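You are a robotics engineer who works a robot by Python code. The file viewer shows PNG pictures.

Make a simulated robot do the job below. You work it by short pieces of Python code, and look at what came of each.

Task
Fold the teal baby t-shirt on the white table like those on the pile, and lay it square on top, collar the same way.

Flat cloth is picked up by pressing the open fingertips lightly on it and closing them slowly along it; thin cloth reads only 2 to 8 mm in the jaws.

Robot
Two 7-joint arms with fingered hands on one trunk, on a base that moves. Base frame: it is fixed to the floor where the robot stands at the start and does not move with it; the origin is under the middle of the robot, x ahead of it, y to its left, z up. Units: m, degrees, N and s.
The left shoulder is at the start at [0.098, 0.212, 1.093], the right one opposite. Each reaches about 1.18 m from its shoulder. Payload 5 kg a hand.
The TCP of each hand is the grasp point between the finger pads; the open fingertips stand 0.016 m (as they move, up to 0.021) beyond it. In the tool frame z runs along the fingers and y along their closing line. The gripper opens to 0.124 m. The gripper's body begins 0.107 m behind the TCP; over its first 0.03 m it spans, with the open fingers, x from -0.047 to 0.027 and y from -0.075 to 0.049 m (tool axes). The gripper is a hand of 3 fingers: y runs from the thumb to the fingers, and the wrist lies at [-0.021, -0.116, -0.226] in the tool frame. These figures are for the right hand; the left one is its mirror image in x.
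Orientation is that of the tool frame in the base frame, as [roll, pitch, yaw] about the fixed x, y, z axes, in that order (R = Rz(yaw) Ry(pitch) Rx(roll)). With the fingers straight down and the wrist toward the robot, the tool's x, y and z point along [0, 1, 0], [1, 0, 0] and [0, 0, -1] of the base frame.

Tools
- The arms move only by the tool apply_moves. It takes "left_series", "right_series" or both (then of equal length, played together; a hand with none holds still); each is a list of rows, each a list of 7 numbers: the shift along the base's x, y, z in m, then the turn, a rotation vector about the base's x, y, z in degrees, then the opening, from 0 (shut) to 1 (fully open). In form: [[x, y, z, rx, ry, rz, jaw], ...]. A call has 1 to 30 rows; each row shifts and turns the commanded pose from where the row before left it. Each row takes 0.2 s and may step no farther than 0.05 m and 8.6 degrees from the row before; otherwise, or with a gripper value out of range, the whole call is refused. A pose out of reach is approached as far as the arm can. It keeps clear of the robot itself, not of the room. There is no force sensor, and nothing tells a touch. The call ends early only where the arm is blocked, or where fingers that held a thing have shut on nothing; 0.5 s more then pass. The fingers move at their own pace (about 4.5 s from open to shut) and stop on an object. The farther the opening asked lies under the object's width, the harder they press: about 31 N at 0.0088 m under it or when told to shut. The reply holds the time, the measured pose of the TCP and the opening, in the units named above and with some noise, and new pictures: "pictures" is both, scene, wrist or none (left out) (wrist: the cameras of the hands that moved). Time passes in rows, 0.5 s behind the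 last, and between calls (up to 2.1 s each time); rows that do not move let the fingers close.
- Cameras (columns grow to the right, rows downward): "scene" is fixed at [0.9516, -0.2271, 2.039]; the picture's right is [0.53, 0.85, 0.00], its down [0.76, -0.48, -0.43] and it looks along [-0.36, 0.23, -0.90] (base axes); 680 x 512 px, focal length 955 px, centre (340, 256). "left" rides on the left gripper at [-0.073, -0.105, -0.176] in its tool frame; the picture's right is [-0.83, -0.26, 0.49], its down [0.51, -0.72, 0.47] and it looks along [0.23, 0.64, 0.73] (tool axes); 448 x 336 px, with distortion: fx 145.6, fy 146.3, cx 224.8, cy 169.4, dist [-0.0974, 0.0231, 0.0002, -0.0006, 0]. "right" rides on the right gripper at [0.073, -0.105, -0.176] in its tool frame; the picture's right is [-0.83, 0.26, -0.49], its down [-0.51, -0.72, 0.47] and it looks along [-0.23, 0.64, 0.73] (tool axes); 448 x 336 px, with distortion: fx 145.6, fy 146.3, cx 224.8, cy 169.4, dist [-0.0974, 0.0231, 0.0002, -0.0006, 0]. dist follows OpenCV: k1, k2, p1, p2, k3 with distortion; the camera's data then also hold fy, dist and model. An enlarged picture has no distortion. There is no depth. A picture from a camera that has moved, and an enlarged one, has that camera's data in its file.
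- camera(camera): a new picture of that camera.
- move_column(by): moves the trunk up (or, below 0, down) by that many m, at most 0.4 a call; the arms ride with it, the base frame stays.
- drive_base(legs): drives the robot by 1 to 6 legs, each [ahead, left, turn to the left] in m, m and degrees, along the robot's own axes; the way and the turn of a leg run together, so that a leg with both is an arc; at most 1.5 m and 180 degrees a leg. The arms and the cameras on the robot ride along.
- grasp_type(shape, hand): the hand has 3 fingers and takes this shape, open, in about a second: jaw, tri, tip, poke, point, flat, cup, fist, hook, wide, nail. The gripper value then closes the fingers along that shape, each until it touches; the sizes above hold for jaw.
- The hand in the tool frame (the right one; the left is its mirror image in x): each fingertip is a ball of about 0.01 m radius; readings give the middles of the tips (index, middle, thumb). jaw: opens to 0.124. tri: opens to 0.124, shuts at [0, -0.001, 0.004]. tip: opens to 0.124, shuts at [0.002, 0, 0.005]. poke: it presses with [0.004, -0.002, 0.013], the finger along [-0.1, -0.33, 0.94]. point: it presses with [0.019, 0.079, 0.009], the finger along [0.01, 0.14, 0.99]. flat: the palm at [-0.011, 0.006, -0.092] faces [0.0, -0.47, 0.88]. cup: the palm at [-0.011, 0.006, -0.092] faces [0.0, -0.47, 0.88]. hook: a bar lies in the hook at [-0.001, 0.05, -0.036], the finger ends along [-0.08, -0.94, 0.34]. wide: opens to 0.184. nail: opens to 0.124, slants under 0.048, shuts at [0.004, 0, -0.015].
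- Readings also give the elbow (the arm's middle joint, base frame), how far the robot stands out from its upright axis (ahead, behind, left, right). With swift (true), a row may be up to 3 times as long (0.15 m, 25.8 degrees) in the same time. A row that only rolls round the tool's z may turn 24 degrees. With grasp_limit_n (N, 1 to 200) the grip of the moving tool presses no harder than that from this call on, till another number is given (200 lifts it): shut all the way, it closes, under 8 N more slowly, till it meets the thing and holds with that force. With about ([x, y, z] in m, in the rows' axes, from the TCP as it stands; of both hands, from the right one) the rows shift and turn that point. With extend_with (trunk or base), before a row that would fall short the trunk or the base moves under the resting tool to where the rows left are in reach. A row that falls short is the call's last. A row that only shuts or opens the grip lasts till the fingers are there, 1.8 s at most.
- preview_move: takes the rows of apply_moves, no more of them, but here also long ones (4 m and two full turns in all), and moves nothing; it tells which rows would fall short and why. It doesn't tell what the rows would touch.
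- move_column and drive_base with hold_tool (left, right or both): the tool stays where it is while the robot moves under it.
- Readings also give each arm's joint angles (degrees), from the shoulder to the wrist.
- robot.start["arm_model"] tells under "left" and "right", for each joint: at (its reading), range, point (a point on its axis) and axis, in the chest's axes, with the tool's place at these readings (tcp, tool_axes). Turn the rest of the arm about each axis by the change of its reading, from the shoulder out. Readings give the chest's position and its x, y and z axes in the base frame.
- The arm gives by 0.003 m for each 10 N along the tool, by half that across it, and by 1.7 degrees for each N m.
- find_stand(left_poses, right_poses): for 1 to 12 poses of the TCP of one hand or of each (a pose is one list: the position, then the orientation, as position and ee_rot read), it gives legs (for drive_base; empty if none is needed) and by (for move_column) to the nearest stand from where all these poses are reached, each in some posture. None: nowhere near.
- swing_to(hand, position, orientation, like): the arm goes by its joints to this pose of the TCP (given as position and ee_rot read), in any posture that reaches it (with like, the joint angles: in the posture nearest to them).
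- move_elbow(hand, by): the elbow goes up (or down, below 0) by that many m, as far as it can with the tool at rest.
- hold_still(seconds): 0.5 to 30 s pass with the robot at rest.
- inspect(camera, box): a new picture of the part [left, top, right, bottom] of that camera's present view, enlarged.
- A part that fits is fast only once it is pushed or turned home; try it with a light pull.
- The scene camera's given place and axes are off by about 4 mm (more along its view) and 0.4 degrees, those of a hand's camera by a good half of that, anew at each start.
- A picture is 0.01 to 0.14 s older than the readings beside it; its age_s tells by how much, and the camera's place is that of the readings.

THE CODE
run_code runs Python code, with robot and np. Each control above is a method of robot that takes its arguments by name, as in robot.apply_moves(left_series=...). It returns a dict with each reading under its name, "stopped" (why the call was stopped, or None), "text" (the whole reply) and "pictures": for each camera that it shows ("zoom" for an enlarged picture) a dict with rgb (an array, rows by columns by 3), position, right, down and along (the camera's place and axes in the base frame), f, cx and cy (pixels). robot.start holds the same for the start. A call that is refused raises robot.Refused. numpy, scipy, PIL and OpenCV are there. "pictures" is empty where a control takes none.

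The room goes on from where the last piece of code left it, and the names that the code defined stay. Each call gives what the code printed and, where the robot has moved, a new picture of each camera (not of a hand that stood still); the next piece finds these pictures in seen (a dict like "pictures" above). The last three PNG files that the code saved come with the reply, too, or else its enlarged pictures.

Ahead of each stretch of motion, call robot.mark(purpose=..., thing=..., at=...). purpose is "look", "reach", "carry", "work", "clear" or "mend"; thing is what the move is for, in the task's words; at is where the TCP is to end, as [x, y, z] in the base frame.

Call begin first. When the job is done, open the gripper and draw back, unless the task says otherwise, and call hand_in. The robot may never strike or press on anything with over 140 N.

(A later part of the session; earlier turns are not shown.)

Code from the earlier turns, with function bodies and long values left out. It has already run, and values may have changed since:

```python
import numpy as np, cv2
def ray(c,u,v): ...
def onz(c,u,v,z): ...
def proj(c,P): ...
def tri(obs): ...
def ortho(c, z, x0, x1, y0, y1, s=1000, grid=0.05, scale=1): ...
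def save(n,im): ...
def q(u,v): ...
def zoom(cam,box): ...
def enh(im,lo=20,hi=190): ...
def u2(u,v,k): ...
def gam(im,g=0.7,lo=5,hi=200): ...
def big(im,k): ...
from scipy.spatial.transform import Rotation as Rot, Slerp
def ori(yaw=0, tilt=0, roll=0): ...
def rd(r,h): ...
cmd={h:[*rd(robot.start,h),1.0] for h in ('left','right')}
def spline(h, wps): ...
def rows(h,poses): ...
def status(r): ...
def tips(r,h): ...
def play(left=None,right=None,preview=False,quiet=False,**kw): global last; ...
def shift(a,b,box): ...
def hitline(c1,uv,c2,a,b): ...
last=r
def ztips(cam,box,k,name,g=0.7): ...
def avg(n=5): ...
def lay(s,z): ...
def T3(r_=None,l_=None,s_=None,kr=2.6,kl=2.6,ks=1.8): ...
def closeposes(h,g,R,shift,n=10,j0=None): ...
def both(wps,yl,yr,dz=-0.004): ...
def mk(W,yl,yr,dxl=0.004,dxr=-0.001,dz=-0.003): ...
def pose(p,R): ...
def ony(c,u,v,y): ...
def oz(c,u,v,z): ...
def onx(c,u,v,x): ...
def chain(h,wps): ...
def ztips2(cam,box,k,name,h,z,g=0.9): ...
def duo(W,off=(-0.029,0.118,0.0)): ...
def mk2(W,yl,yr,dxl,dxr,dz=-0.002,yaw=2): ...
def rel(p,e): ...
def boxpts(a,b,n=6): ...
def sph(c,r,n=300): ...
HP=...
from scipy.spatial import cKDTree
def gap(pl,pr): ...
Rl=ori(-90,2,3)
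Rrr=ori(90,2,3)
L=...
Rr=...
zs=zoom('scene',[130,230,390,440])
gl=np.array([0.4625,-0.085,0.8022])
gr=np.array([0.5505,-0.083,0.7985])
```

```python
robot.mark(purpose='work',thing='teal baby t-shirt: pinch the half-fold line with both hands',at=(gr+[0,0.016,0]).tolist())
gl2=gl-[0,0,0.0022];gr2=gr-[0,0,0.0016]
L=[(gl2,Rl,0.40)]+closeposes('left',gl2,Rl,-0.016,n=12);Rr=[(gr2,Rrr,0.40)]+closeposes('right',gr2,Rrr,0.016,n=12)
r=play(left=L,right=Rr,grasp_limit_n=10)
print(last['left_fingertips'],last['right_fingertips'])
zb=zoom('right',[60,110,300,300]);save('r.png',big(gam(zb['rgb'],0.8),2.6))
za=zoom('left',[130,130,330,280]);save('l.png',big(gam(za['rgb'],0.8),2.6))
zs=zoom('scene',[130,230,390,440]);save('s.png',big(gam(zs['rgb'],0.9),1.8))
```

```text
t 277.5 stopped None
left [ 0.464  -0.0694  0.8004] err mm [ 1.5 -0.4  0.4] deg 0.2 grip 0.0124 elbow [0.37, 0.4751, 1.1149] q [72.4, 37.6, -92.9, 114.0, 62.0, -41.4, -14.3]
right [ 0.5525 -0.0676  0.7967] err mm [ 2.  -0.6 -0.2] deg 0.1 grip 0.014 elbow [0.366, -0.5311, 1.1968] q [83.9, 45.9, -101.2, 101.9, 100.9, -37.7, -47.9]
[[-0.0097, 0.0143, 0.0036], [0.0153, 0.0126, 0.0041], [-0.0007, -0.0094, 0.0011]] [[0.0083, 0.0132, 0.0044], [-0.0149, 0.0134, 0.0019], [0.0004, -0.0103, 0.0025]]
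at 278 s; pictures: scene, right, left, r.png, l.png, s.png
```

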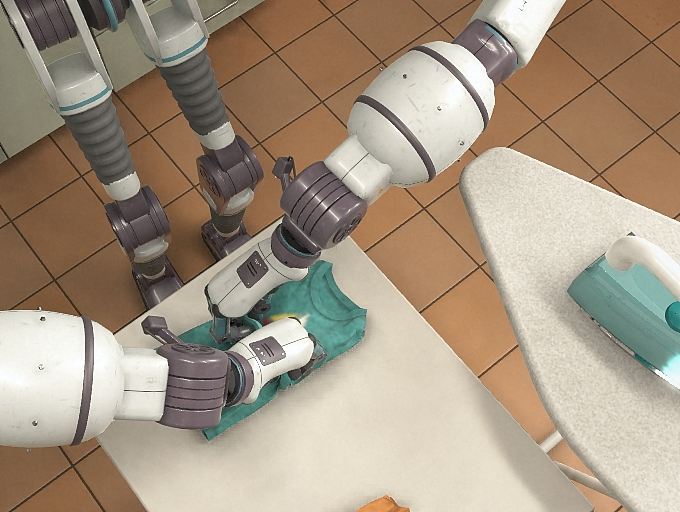

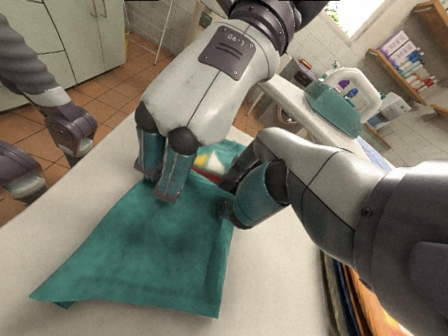

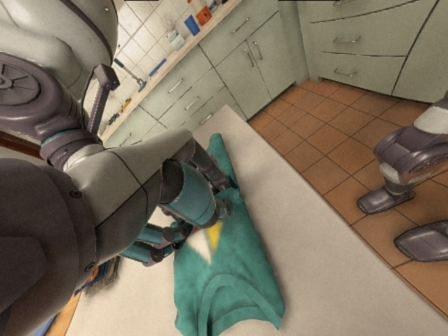

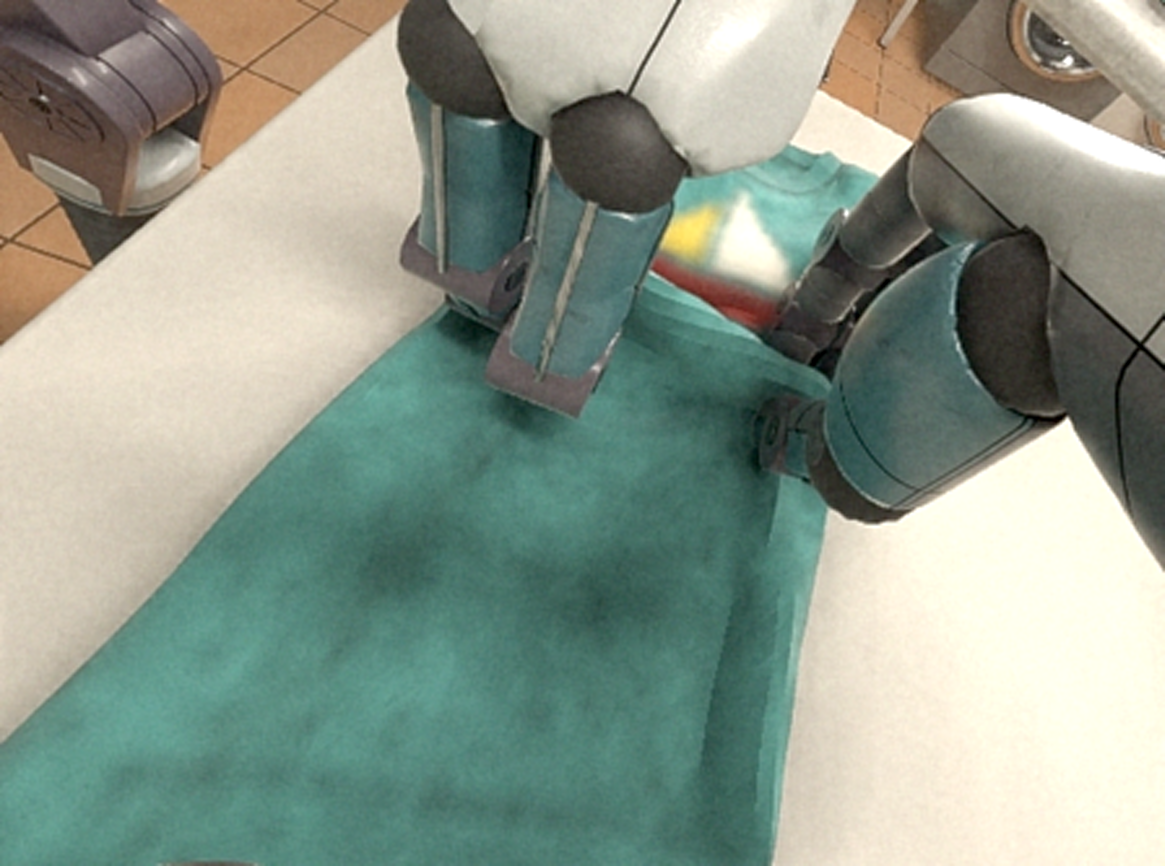

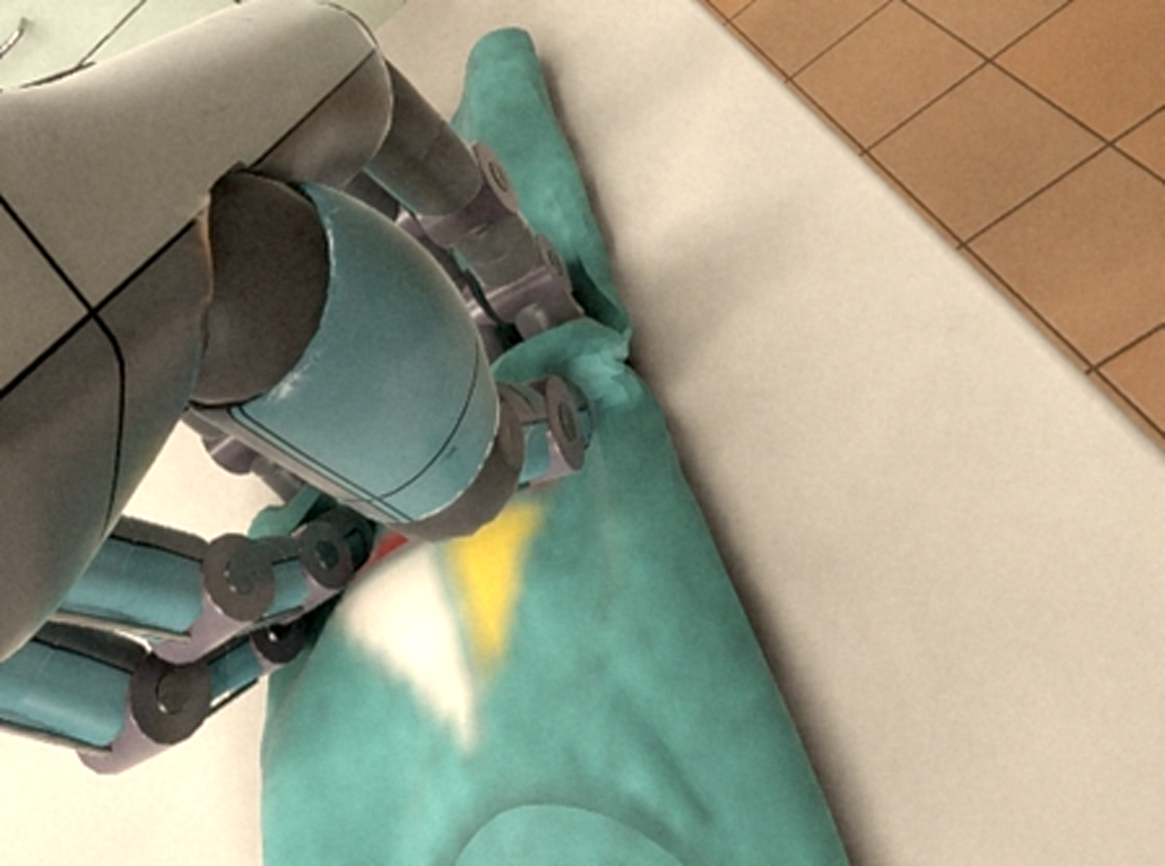

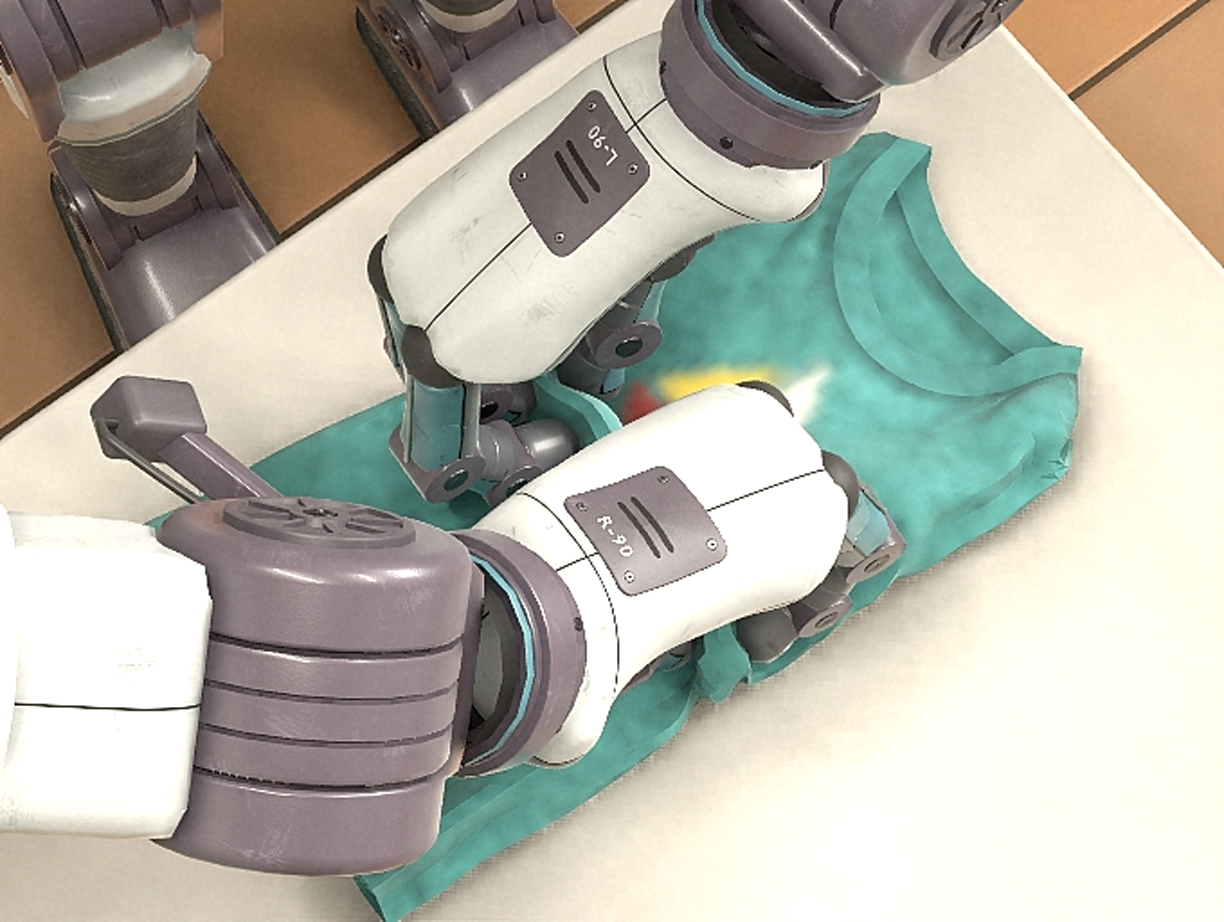

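```python
robot.mark(purpose='work',thing='teal baby t-shirt: fold it in half',at=[0.58,-0.06,1.02])
def pair(W,sp=0.092):
    # W: rows, centre x, y, z (right-told), tilt toward +y
    Lw=[(n,(x-sp/2,y-0.002,z+0.003),ori(-90+ya,-t+2*(t<5),3),j) for n,x,y,z,t,ya,j in W]
    Rw=[(n,(x+sp/2,y-sp*np.tan(np.radians(-ya))*1.0,z),ori(90+ya,t+2*(t<5),3),j) for n,x,y,z,t,ya,j in W]
    return spline('left',Lw),spline('right',Rw)
L,Rr=pair([(4,0.5065,-0.066,0.84,0,0,0),(5,0.51,-0.064,0.93,0,0,0),(5,0.53,-0.06,1.02,0,0,0)])
r=play(left=L,right=Rr,preview=True)
assert 'every row' in r['text']
r=play(left=L,right=Rr)
zb=zoom('right',[60,110,300,300]);save('r.png',big(gam(zb['rgb'],0.8),2.6))
za=zoom('left',[130,130,330,280]);save('l.png',big(gam(za['rgb'],0.8),2.6))
zs=zoom('scene',[130,230,390,440]);save('s.png',big(gam(zs['rgb'],0.9),1.8))
```

```text
left rows 14 max step 0.023 0.0
right rows 14 max step 0.023 0.0
every row is in reach
left fingertips at the last pose, as now bent (base frame): [[0.477, -0.076, 1.018], [0.501, -0.075, 1.019], [0.485, -0.052, 1.02]]
right fingertips at the last pose, as now bent (base frame): [[0.568, -0.048, 1.015], [0.592, -0.047, 1.015], [0.577, -0.072, 1.016]]
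t 281.5 stopped None
left [ 0.486  -0.062   1.0212] err mm [ 2.   0.  -1.8] deg 0.2 grip 0.0118 elbow [0.406, 0.4952, 1.224] q [88.0, 40.5, -83.1, 124.7, 78.8, -54.7, -9.1]
right [ 0.5773 -0.0606  1.0174] err mm [ 1.3 -0.6 -2.6] deg 0.2 grip 0.014 elbow [0.3732, -0.5521, 1.301] q [100.0, 49.5, -95.2, 110.7, 108.4, -50.7, -37.6]
at 283 s; pictures: scene, right, left, r.png, l.png, s.png
```

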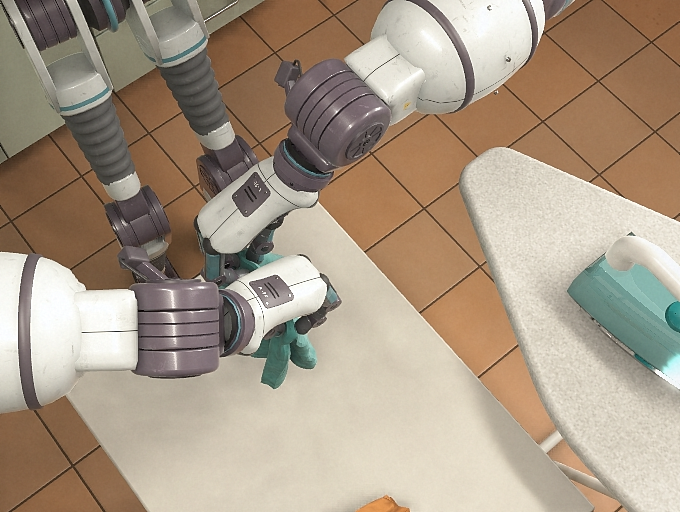

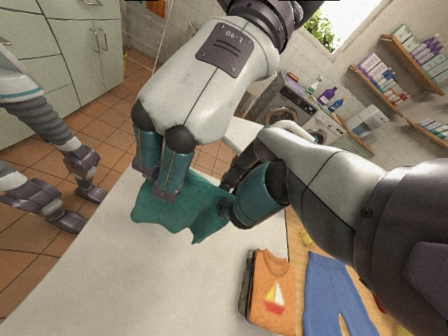

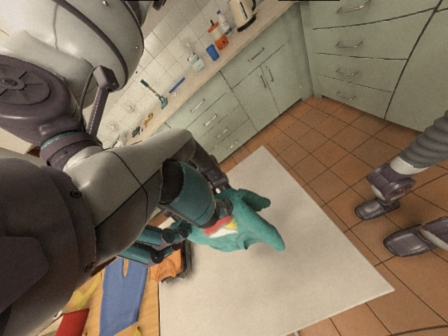

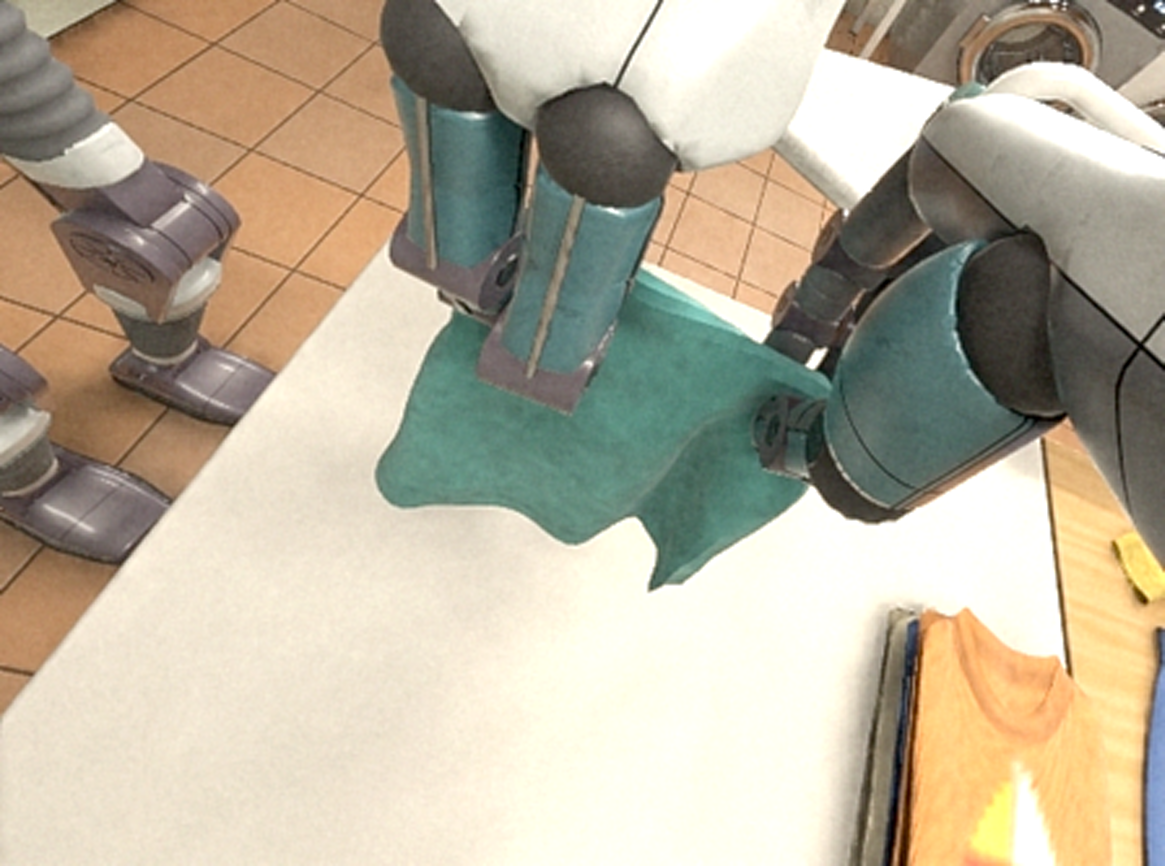

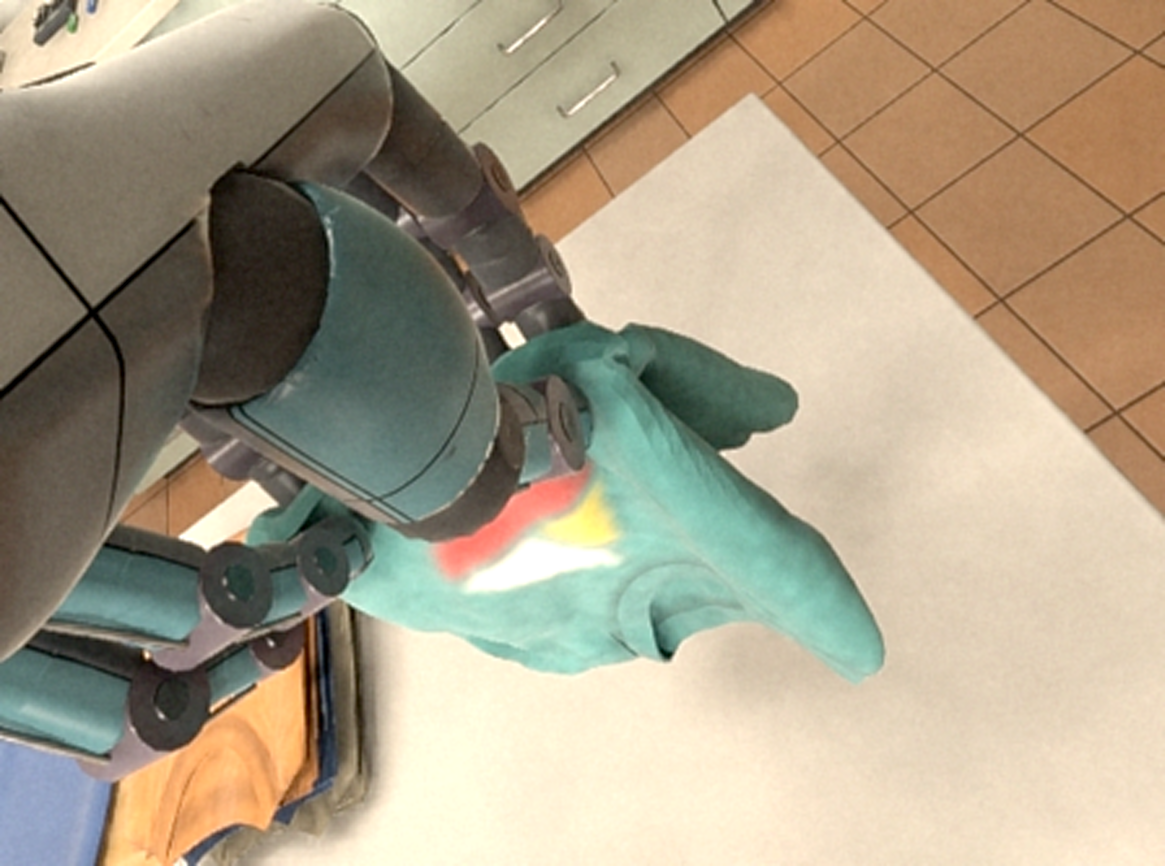

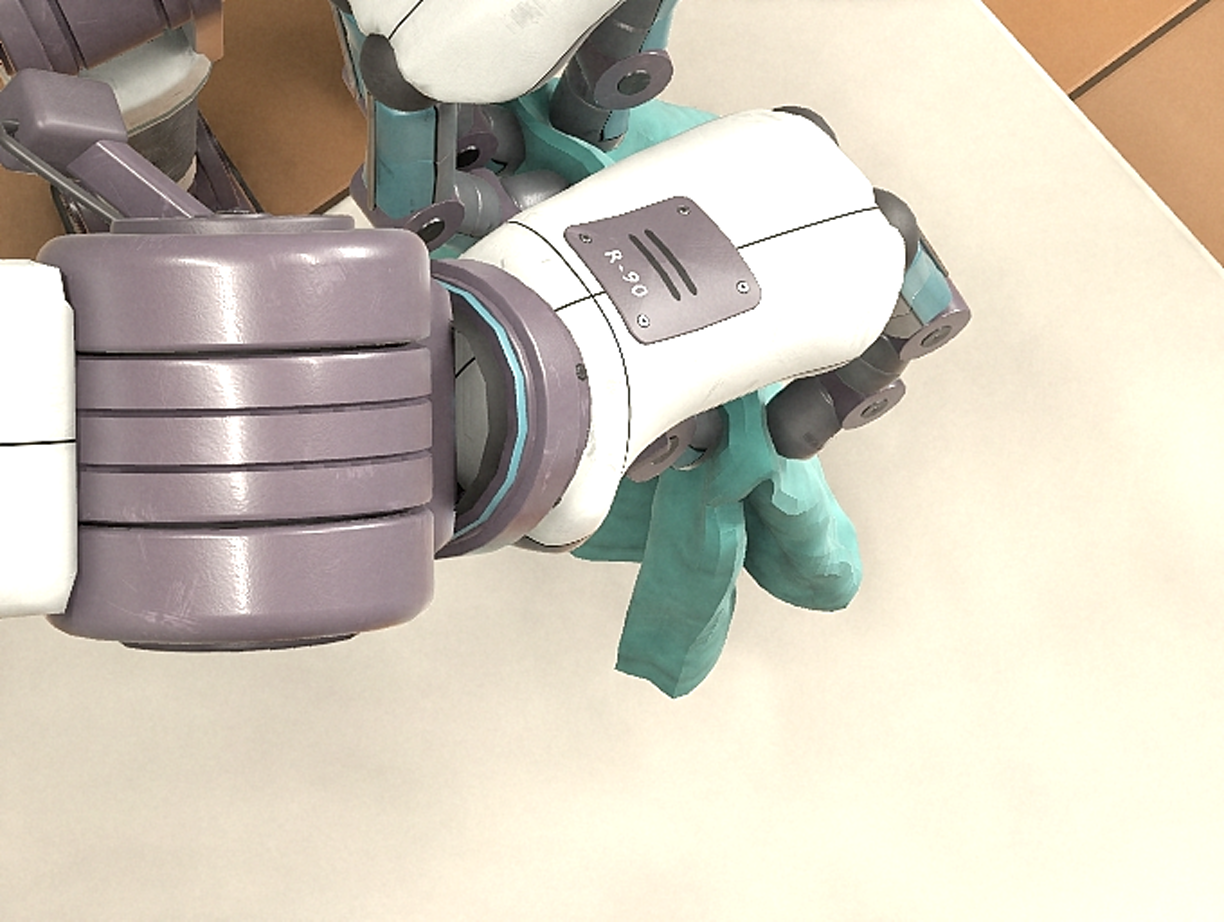

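```python
print('hem near',T3((385,495),(795,400)))
print('hem far',T3((650,590),None,(617,668)),'crease corner',T3((680,582),None,(675,697)))
print('hem bulge',T3((575,543),None,(580,556)))
print('far sh',T3(None,(560,672),(842,605)))
for nm,c,uv in (('hem near',zb,(385,495)),('hem v1',zb,(500,505)),('hem bulge',zb,(575,543)),('hem valley',zb,(637,517)),('hem far',zb,(650,590)),('near collar tip',za,(858,683)),('near sh',za,(884,655)),('far collar tip',za,(670,660)),('back neck',za,(750,622))):
    print(nm,[oz(c,*u2(*uv,2.6),z) for z in (0.85,0.865,0.88)])
```

```text
hem near (array([ 0.4534, -0.1032,  0.84  ]), [0.0007, 0.0007])
hem far (array([ 0.5818, -0.1089,  0.8899]), [0.0017, 0.0017]) crease corner (array([ 0.5958, -0.0989,  0.8824]), [0.0013, 0.0013])
hem bulge (array([ 0.5428, -0.1001,  0.8784]), [0.0013, 0.0013])
far sh (array([ 0.593 , -0.0391,  0.8613]), [0.003, 0.003])
hem near [array([ 0.456, -0.105,  0.85 ]), array([ 0.458, -0.108,  0.865]), array([ 0.461, -0.111,  0.88 ])]
hem v1 [array([ 0.503, -0.09 ,  0.85 ]), array([ 0.504, -0.093,  0.865]), array([ 0.504, -0.097,  0.88 ])]
hem bulge [array([ 0.545, -0.092,  0.85 ]), array([ 0.544, -0.096,  0.865]), array([ 0.542, -0.099,  0.88 ])]
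hem valley [array([ 0.569, -0.069,  0.85 ]), array([ 0.567, -0.073,  0.865]), array([ 0.564, -0.078,  0.88 ])]
hem far [array([ 0.59 , -0.099,  0.85 ]), array([ 0.587, -0.102,  0.865]), array([ 0.584, -0.105,  0.88 ])]
near collar tip [array([0.48 , 0.006, 0.85 ]), array([0.476, 0.008, 0.865]), array([0.473, 0.01 , 0.88 ])]
near sh [array([0.466, 0.002, 0.85 ]), array([0.464, 0.004, 0.865]), array([0.461, 0.006, 0.88 ])]
far collar tip [array([ 0.548, -0.026,  0.85 ]), array([ 0.542, -0.022,  0.865]), array([ 0.535, -0.019,  0.88 ])]
back neck [array([ 0.51 , -0.026,  0.85 ]), array([ 0.505, -0.023,  0.865]), array([ 0.5 , -0.02,  0.88])]
at 283 s; pictures: none, as the robot has not moved
```

```python
robot.mark(purpose='carry',thing='teal baby t-shirt: onto the pile, collar like the others',at=[0.888,-0.19,0.868])
before={h:np.array(last[h+'_position']) for h in ('left','right')}
r=robot.drive_base(legs=[[0.09,0,0]]);last=r
print(r['stopped'],r['robot x, y, heading'],r['left_position'],r['right_position'],r['left_ee_rot'],r['right_ee_rot'],r['left_grip_width'],r['right_grip_width'])
d=np.mean([np.array(r[h+'_position'])-before[h] for h in before],0);print(d)
dpsi=r['robot x, y, heading'][2]-0.1
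for h in before:
    cmd[h][0]=cmd[h][0]+np.array(r[h+'_position'])-before[h]
    cmd[h][1]=Rot.from_euler('z',dpsi,degrees=True)*cmd[h][1]
W=[(6,0.72,-0.04,1.04,10,0,0),(7,0.843,-0.01,1.04,24,-1.5,0),(3,0.843,-0.012,1.008,27,-1.5,0),(3,0.842,-0.045,0.993,30,-1.5,0),(3,0.841,-0.095,0.975,33,-1.5,0),(3,0.840,-0.139,0.944,35,-1.5,0),(3,0.839,-0.170,0.903,37,-1.5,0),(4,0.838,-0.190,0.868,38,-1.5,0)]
L,Rr=pair(W)
print(min(gap(a,b) for a,b in zip(L,Rr)))
r=play(left=L,right=Rr,preview=True)
```

```text
None [0.088, -0.0042, 0.2] [0.5751, -0.0617, 1.0222] [0.6668, -0.0607, 1.0192] [177.8, -3.0, -0.2] [178.1, -3.0, 180.0] 0.0118 0.014
[0.0893 0.0001 0.0014]
0.020222379819347477
left rows 32 max step 0.024 2.4
right rows 32 max step 0.024 2.3
every row is in reach
left fingertips at the last pose, as now bent (base frame): [[0.786, -0.2, 0.857], [0.81, -0.2, 0.859], [0.794, -0.183, 0.875]]
right fingertips at the last pose, as now bent (base frame): [[0.878, -0.18, 0.87], [0.902, -0.181, 0.87], [0.885, -0.201, 0.857]]
at 286 s; pictures: scene, right, left
```

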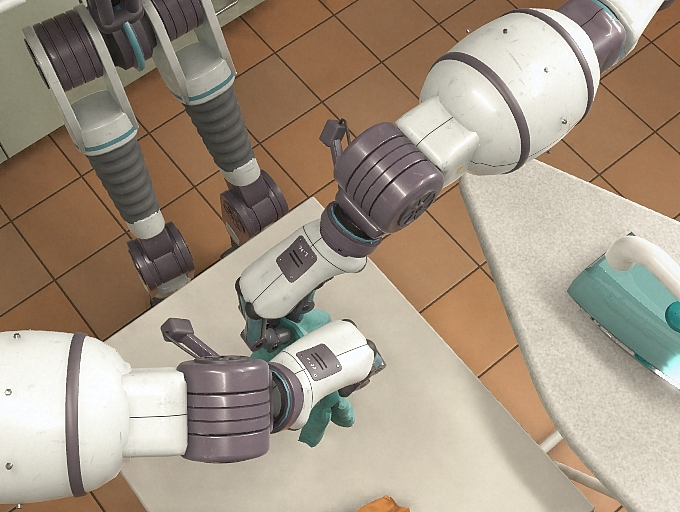

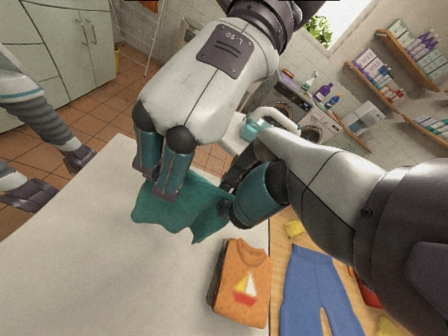

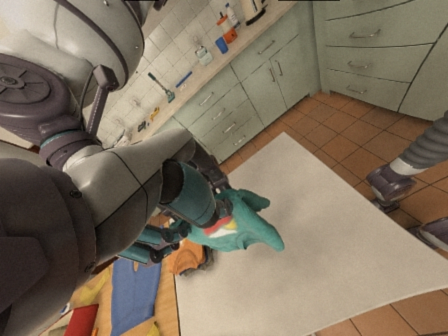

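```python
r=play(left=L[:13],right=Rr[:13])
zb=zoom('right',[60,110,330,336]);save('r.png',big(gam(zb['rgb'],0.8),2.6))
za=zoom('left',[130,130,350,310]);save('l.png',big(gam(za['rgb'],0.8),2.6))
B=(0.74,0.96,-0.25,0.03)
save('op.png',np.hstack([ortho(zb,0.832,*B,2500,grid=0.02),ortho(za,0.835,*B,2500,grid=0.02)]))
```

```text
t 289.2 stopped None
left [ 0.8005 -0.0121  1.0409] err mm [ 3.5 -0.1 -2.1] deg 0.3 grip 0.0116 elbow [0.575, 0.378, 1.2982] q [100.4, 24.5, -87.5, 87.5, 88.9, -77.3, -29.7]
right [ 0.8905 -0.0134  1.0368] err mm [ 1.5 -1.  -3.2] deg 0.3 grip 0.014 elbow [0.5349, -0.4361, 1.2229] q [89.0, 32.1, -77.9, 68.5, 132.7, -58.6, -70.0]
at 291 s; pictures: scene, right, left, r.png, l.png, op.png
```

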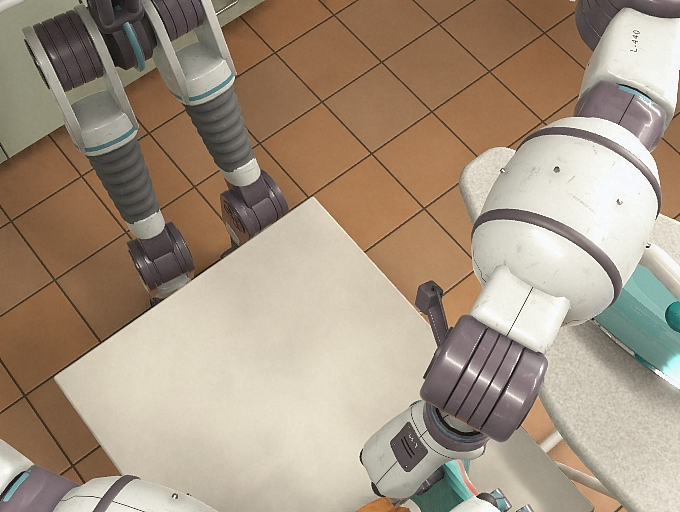

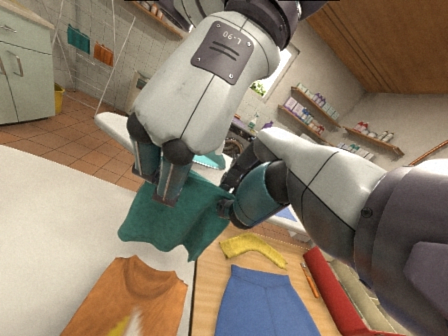

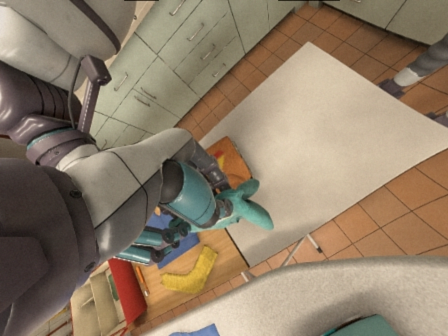

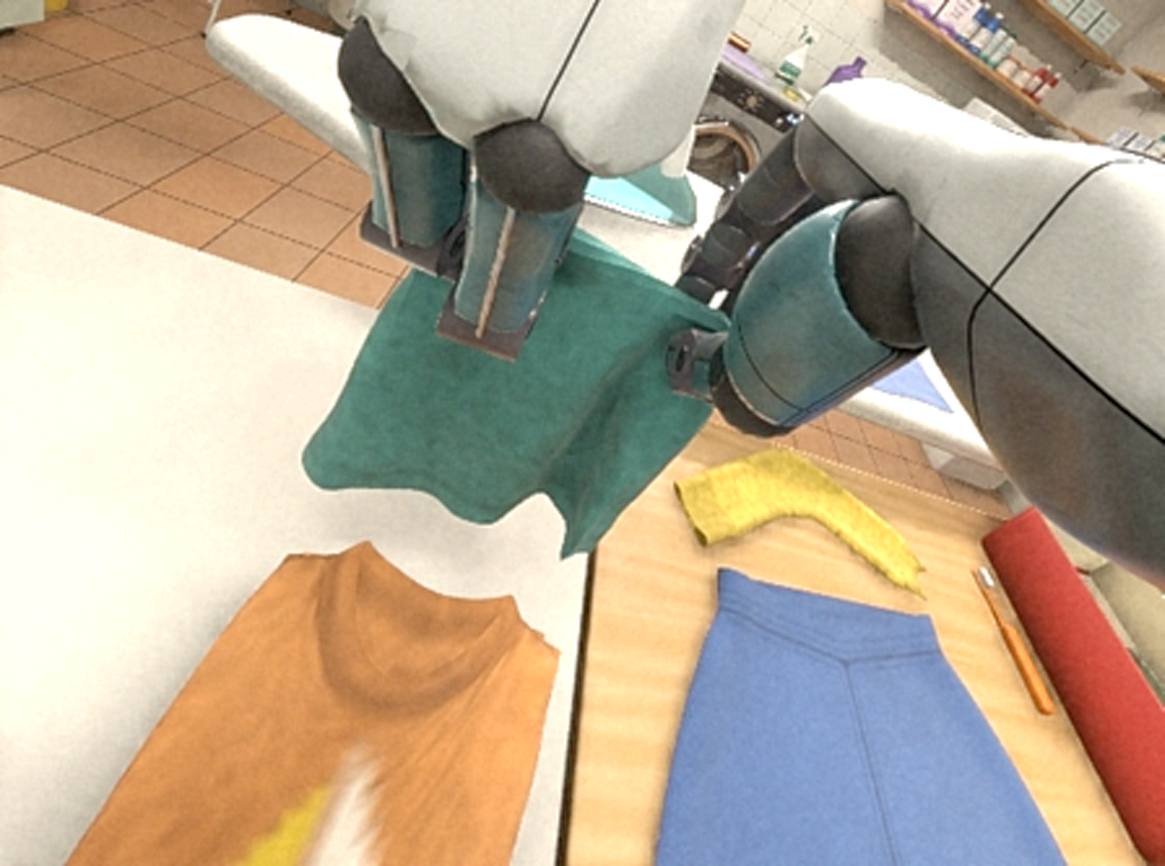

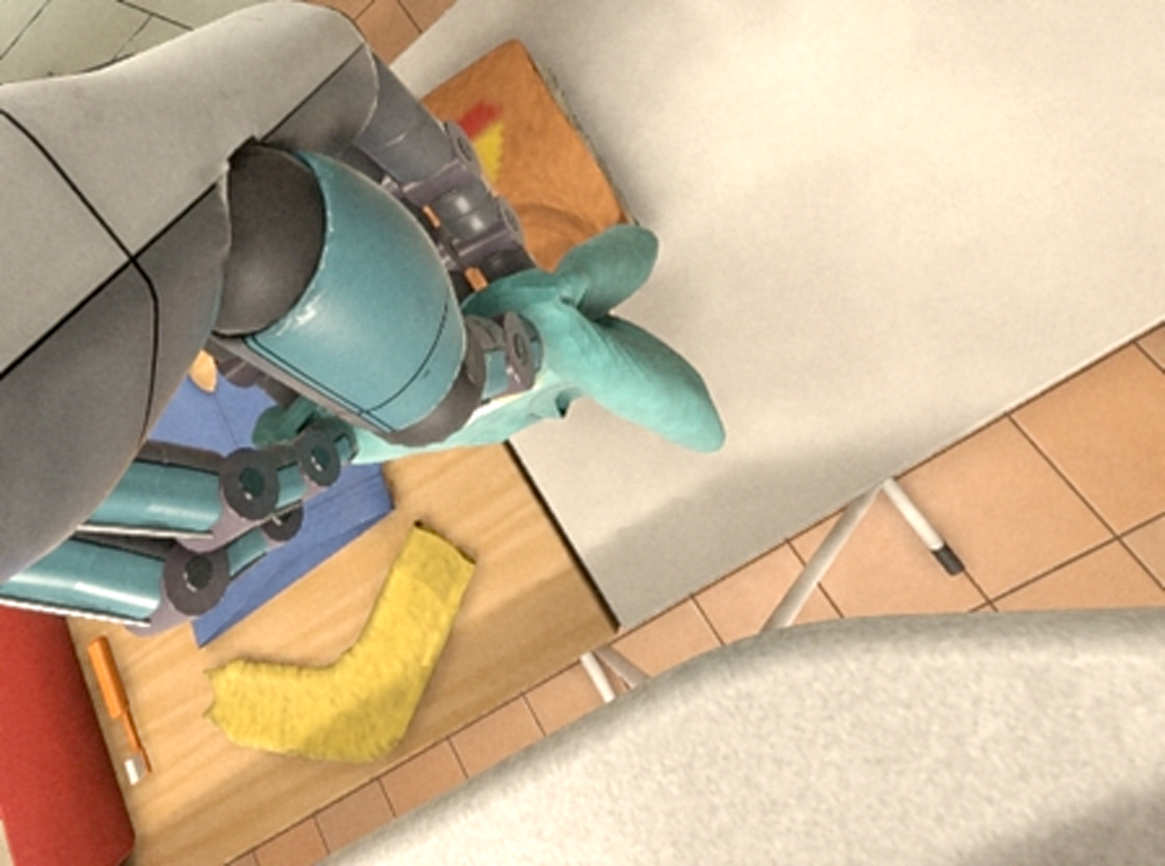

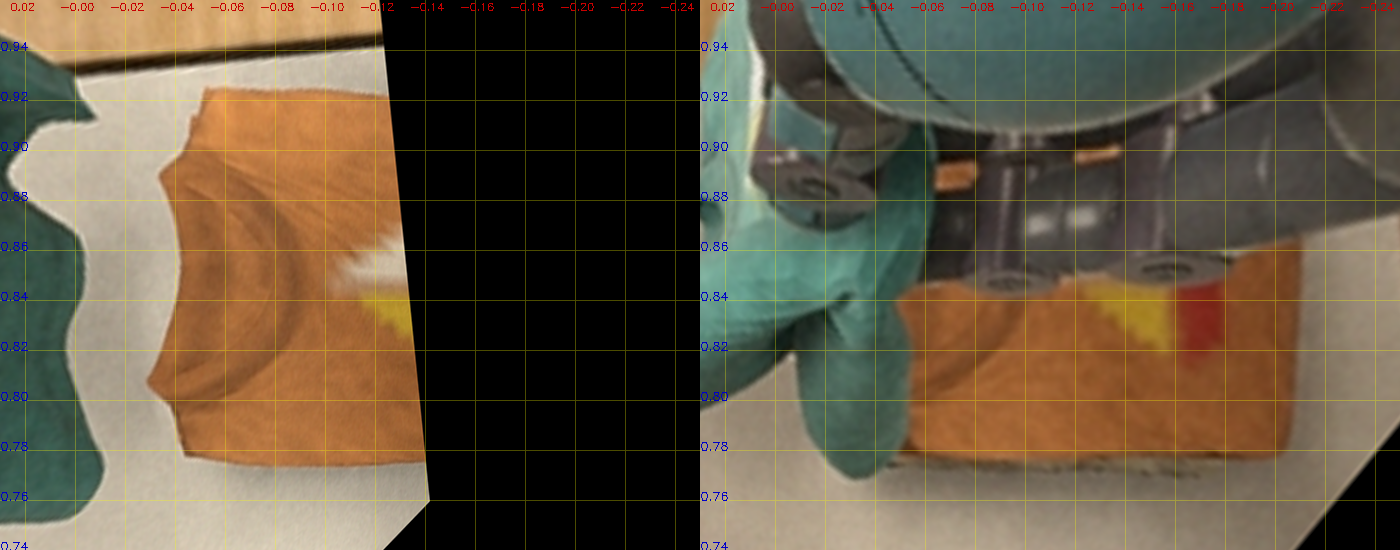

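```python
print('hem near',T3((312,480),(650,240)),T3((320,487),(635,227)))
for nm,uv in (('near',(315,485)),('bulge',(485,523)),('far',(563,558))):
    print(nm,[oz(zb,*u2(*uv,2.6),z) for z in (0.865,0.88,0.895)])
print('pile collar near tip',T3((366,542),None,None) if 0 else oz(zb,*u2(366,542,2.6),0.832))
print('pile near fold corner',oz(za,*u2(518,40,2.6),0.833))
```

```text
hem near (array([ 0.77  , -0.0282,  0.8672]), [0.002, 0.002]) (array([ 0.7742, -0.0366,  0.8778]), [0.0045, 0.0045])
near [array([ 0.774, -0.028,  0.865]), array([ 0.776, -0.036,  0.88 ]), array([ 0.779, -0.043,  0.895])]
bulge [array([ 0.858, -0.02 ,  0.865]), array([ 0.856, -0.028,  0.88 ]), array([ 0.854, -0.036,  0.895])]
far [array([ 0.905, -0.024,  0.865]), array([ 0.9  , -0.032,  0.88 ]), array([ 0.896, -0.04 ,  0.895])]
pile collar near tip [ 0.807 -0.029  0.832]
pile near fold corner [ 0.778 -0.202  0.833]
at 291 s; pictures: none, as the robot has not moved
```

```python
W=[(4,0.848,-0.016,0.99,26,-1.5,0),(2,0.848,-0.034,0.975,28,-1.5,0),(3,0.847,-0.076,0.965,31,-1.5,0),(3,0.845,-0.116,0.945,34,-1.5,0),(3,0.843,-0.151,0.914,37,-1.5,0),(2,0.842,-0.175,0.885,39,-1.5,0),(4,0.841,-0.193,0.863,41,-1.5,0)]
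L,Rr=pair(W,sp=0.093)
r=play(left=L,right=Rr,preview=True)
assert 'every row' in r['text']
r=play(left=L,right=Rr)
zb=zoom('right',[40,110,300,310]);save('r.png',big(gam(zb['rgb'],0.8),2.6))
za=zoom('left',[130,150,370,336]);save('l.png',big(gam(za['rgb'],0.9),2.6))
B=(0.74,0.96,-0.25,0.03)
save('op.png',ortho(za,0.85,*B,3000,grid=0.02))
```

```text
left rows 21 max step 0.020 1.1
right rows 21 max step 0.020 1.1
every row is in reach
left fingertips at the last pose, as now bent (base frame): [[0.789, -0.202, 0.852], [0.813, -0.203, 0.853], [0.796, -0.186, 0.869]]
right fingertips at the last pose, as now bent (base frame): [[0.881, -0.184, 0.866], [0.905, -0.184, 0.866], [0.889, -0.204, 0.852]]
t 295.2 stopped None
left [ 0.7971 -0.1948  0.8636] err mm [ 2.6  0.2 -2.4] deg 0.1 grip 0.0116 elbow [0.575, 0.1129, 1.198] q [88.7, -7.5, -92.8, 53.6, 71.9, -81.7, -28.0]
right [ 0.8894 -0.1965  0.86  ] err mm [ 1.9 -1.1 -3. ] deg 0.2 grip 0.014 elbow [0.493, -0.4151, 1.1041] q [70.8, 28.7, -58.6, 34.8, 141.4, -83.7, -103.9]
at 295 s; pictures: scene, right, left, r.png, l.png, op.png
```

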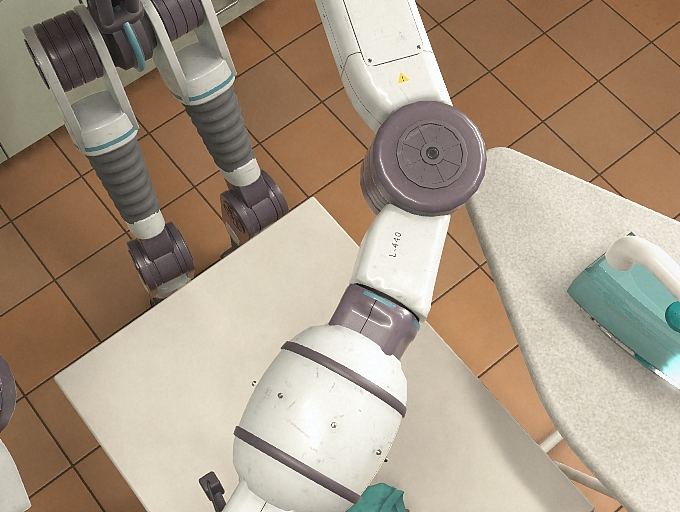

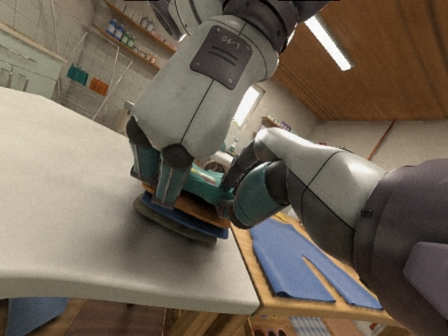

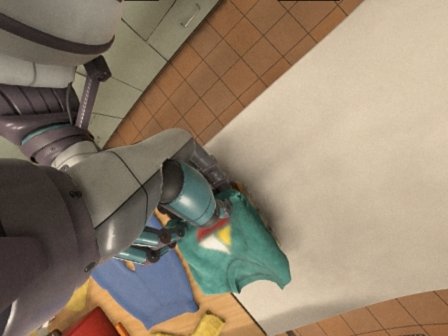

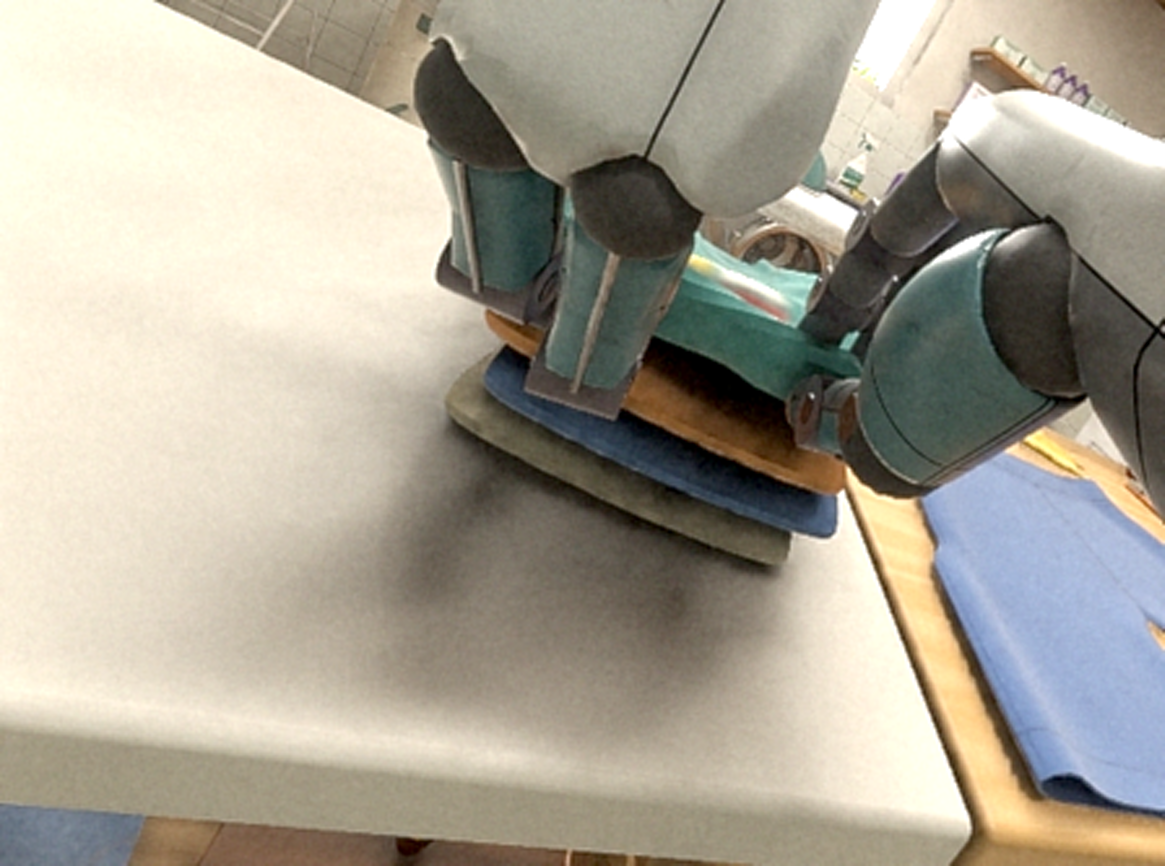

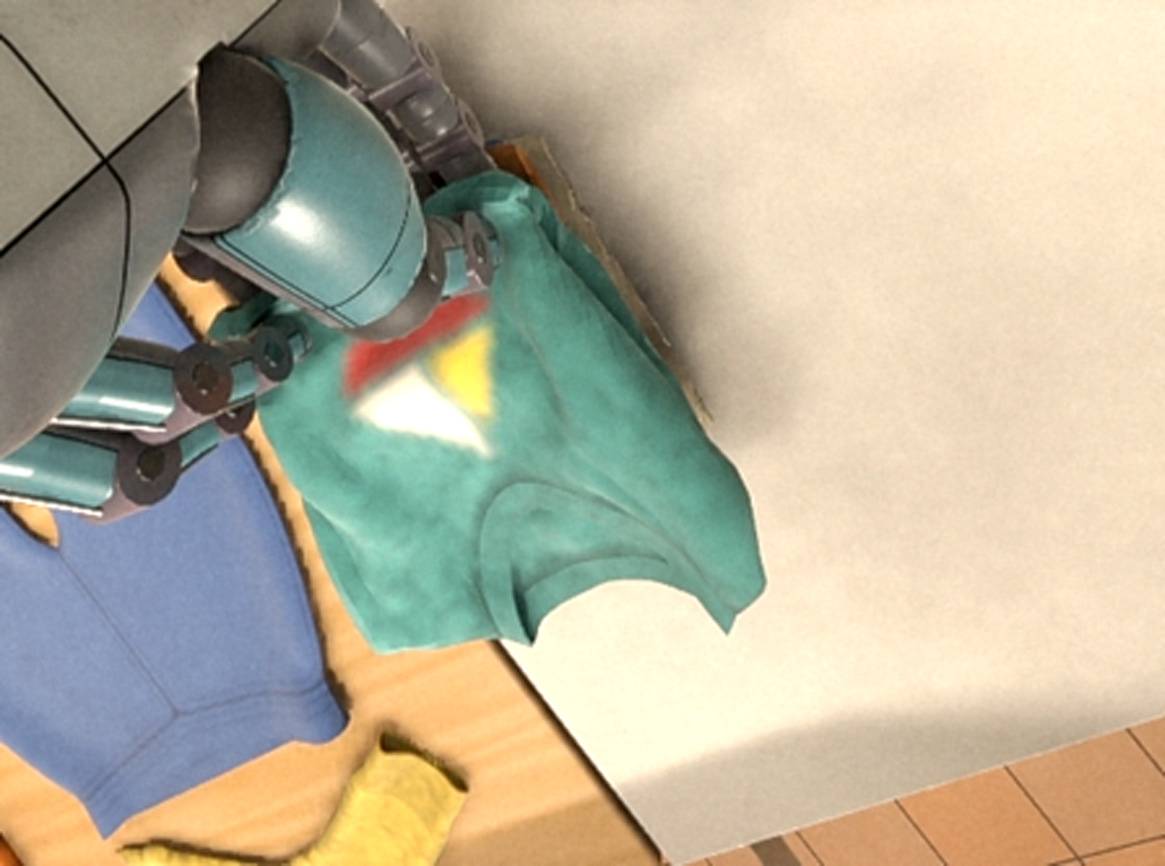

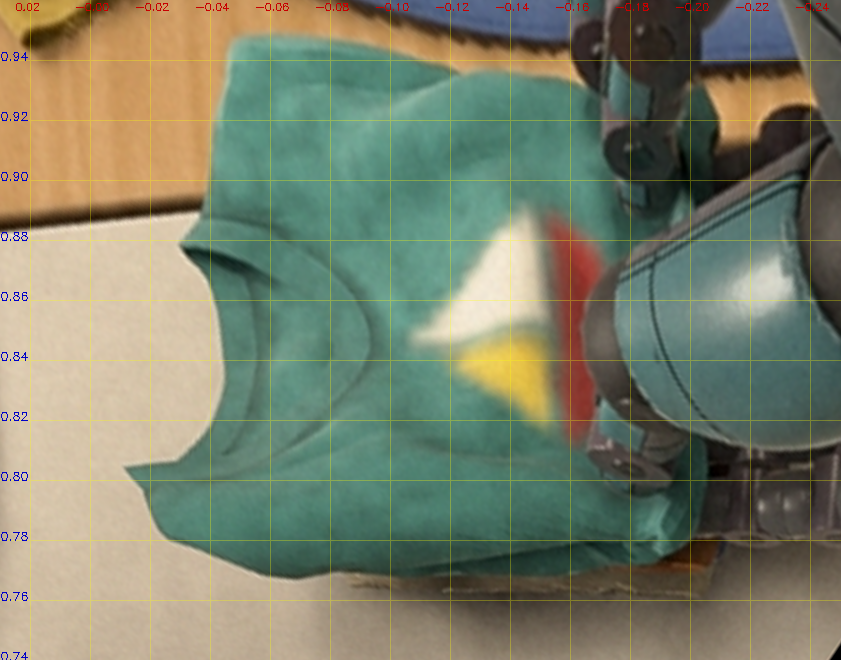

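```python
zs=zoom('scene',[310,440,450,512]);save('s.png',big(gam(zs['rgb'],1.1),1.8))
zb=zoom('right',[130,140,260,240]);save('r.png',big(gam(zb['rgb'],0.7),2.6))
save('o.png',ortho(zs,0.845,0.72,0.84,-0.14,0.02,5000,grid=0.02))
```

```text
at 295 s; pictures: s.png, r.png, o.png
```

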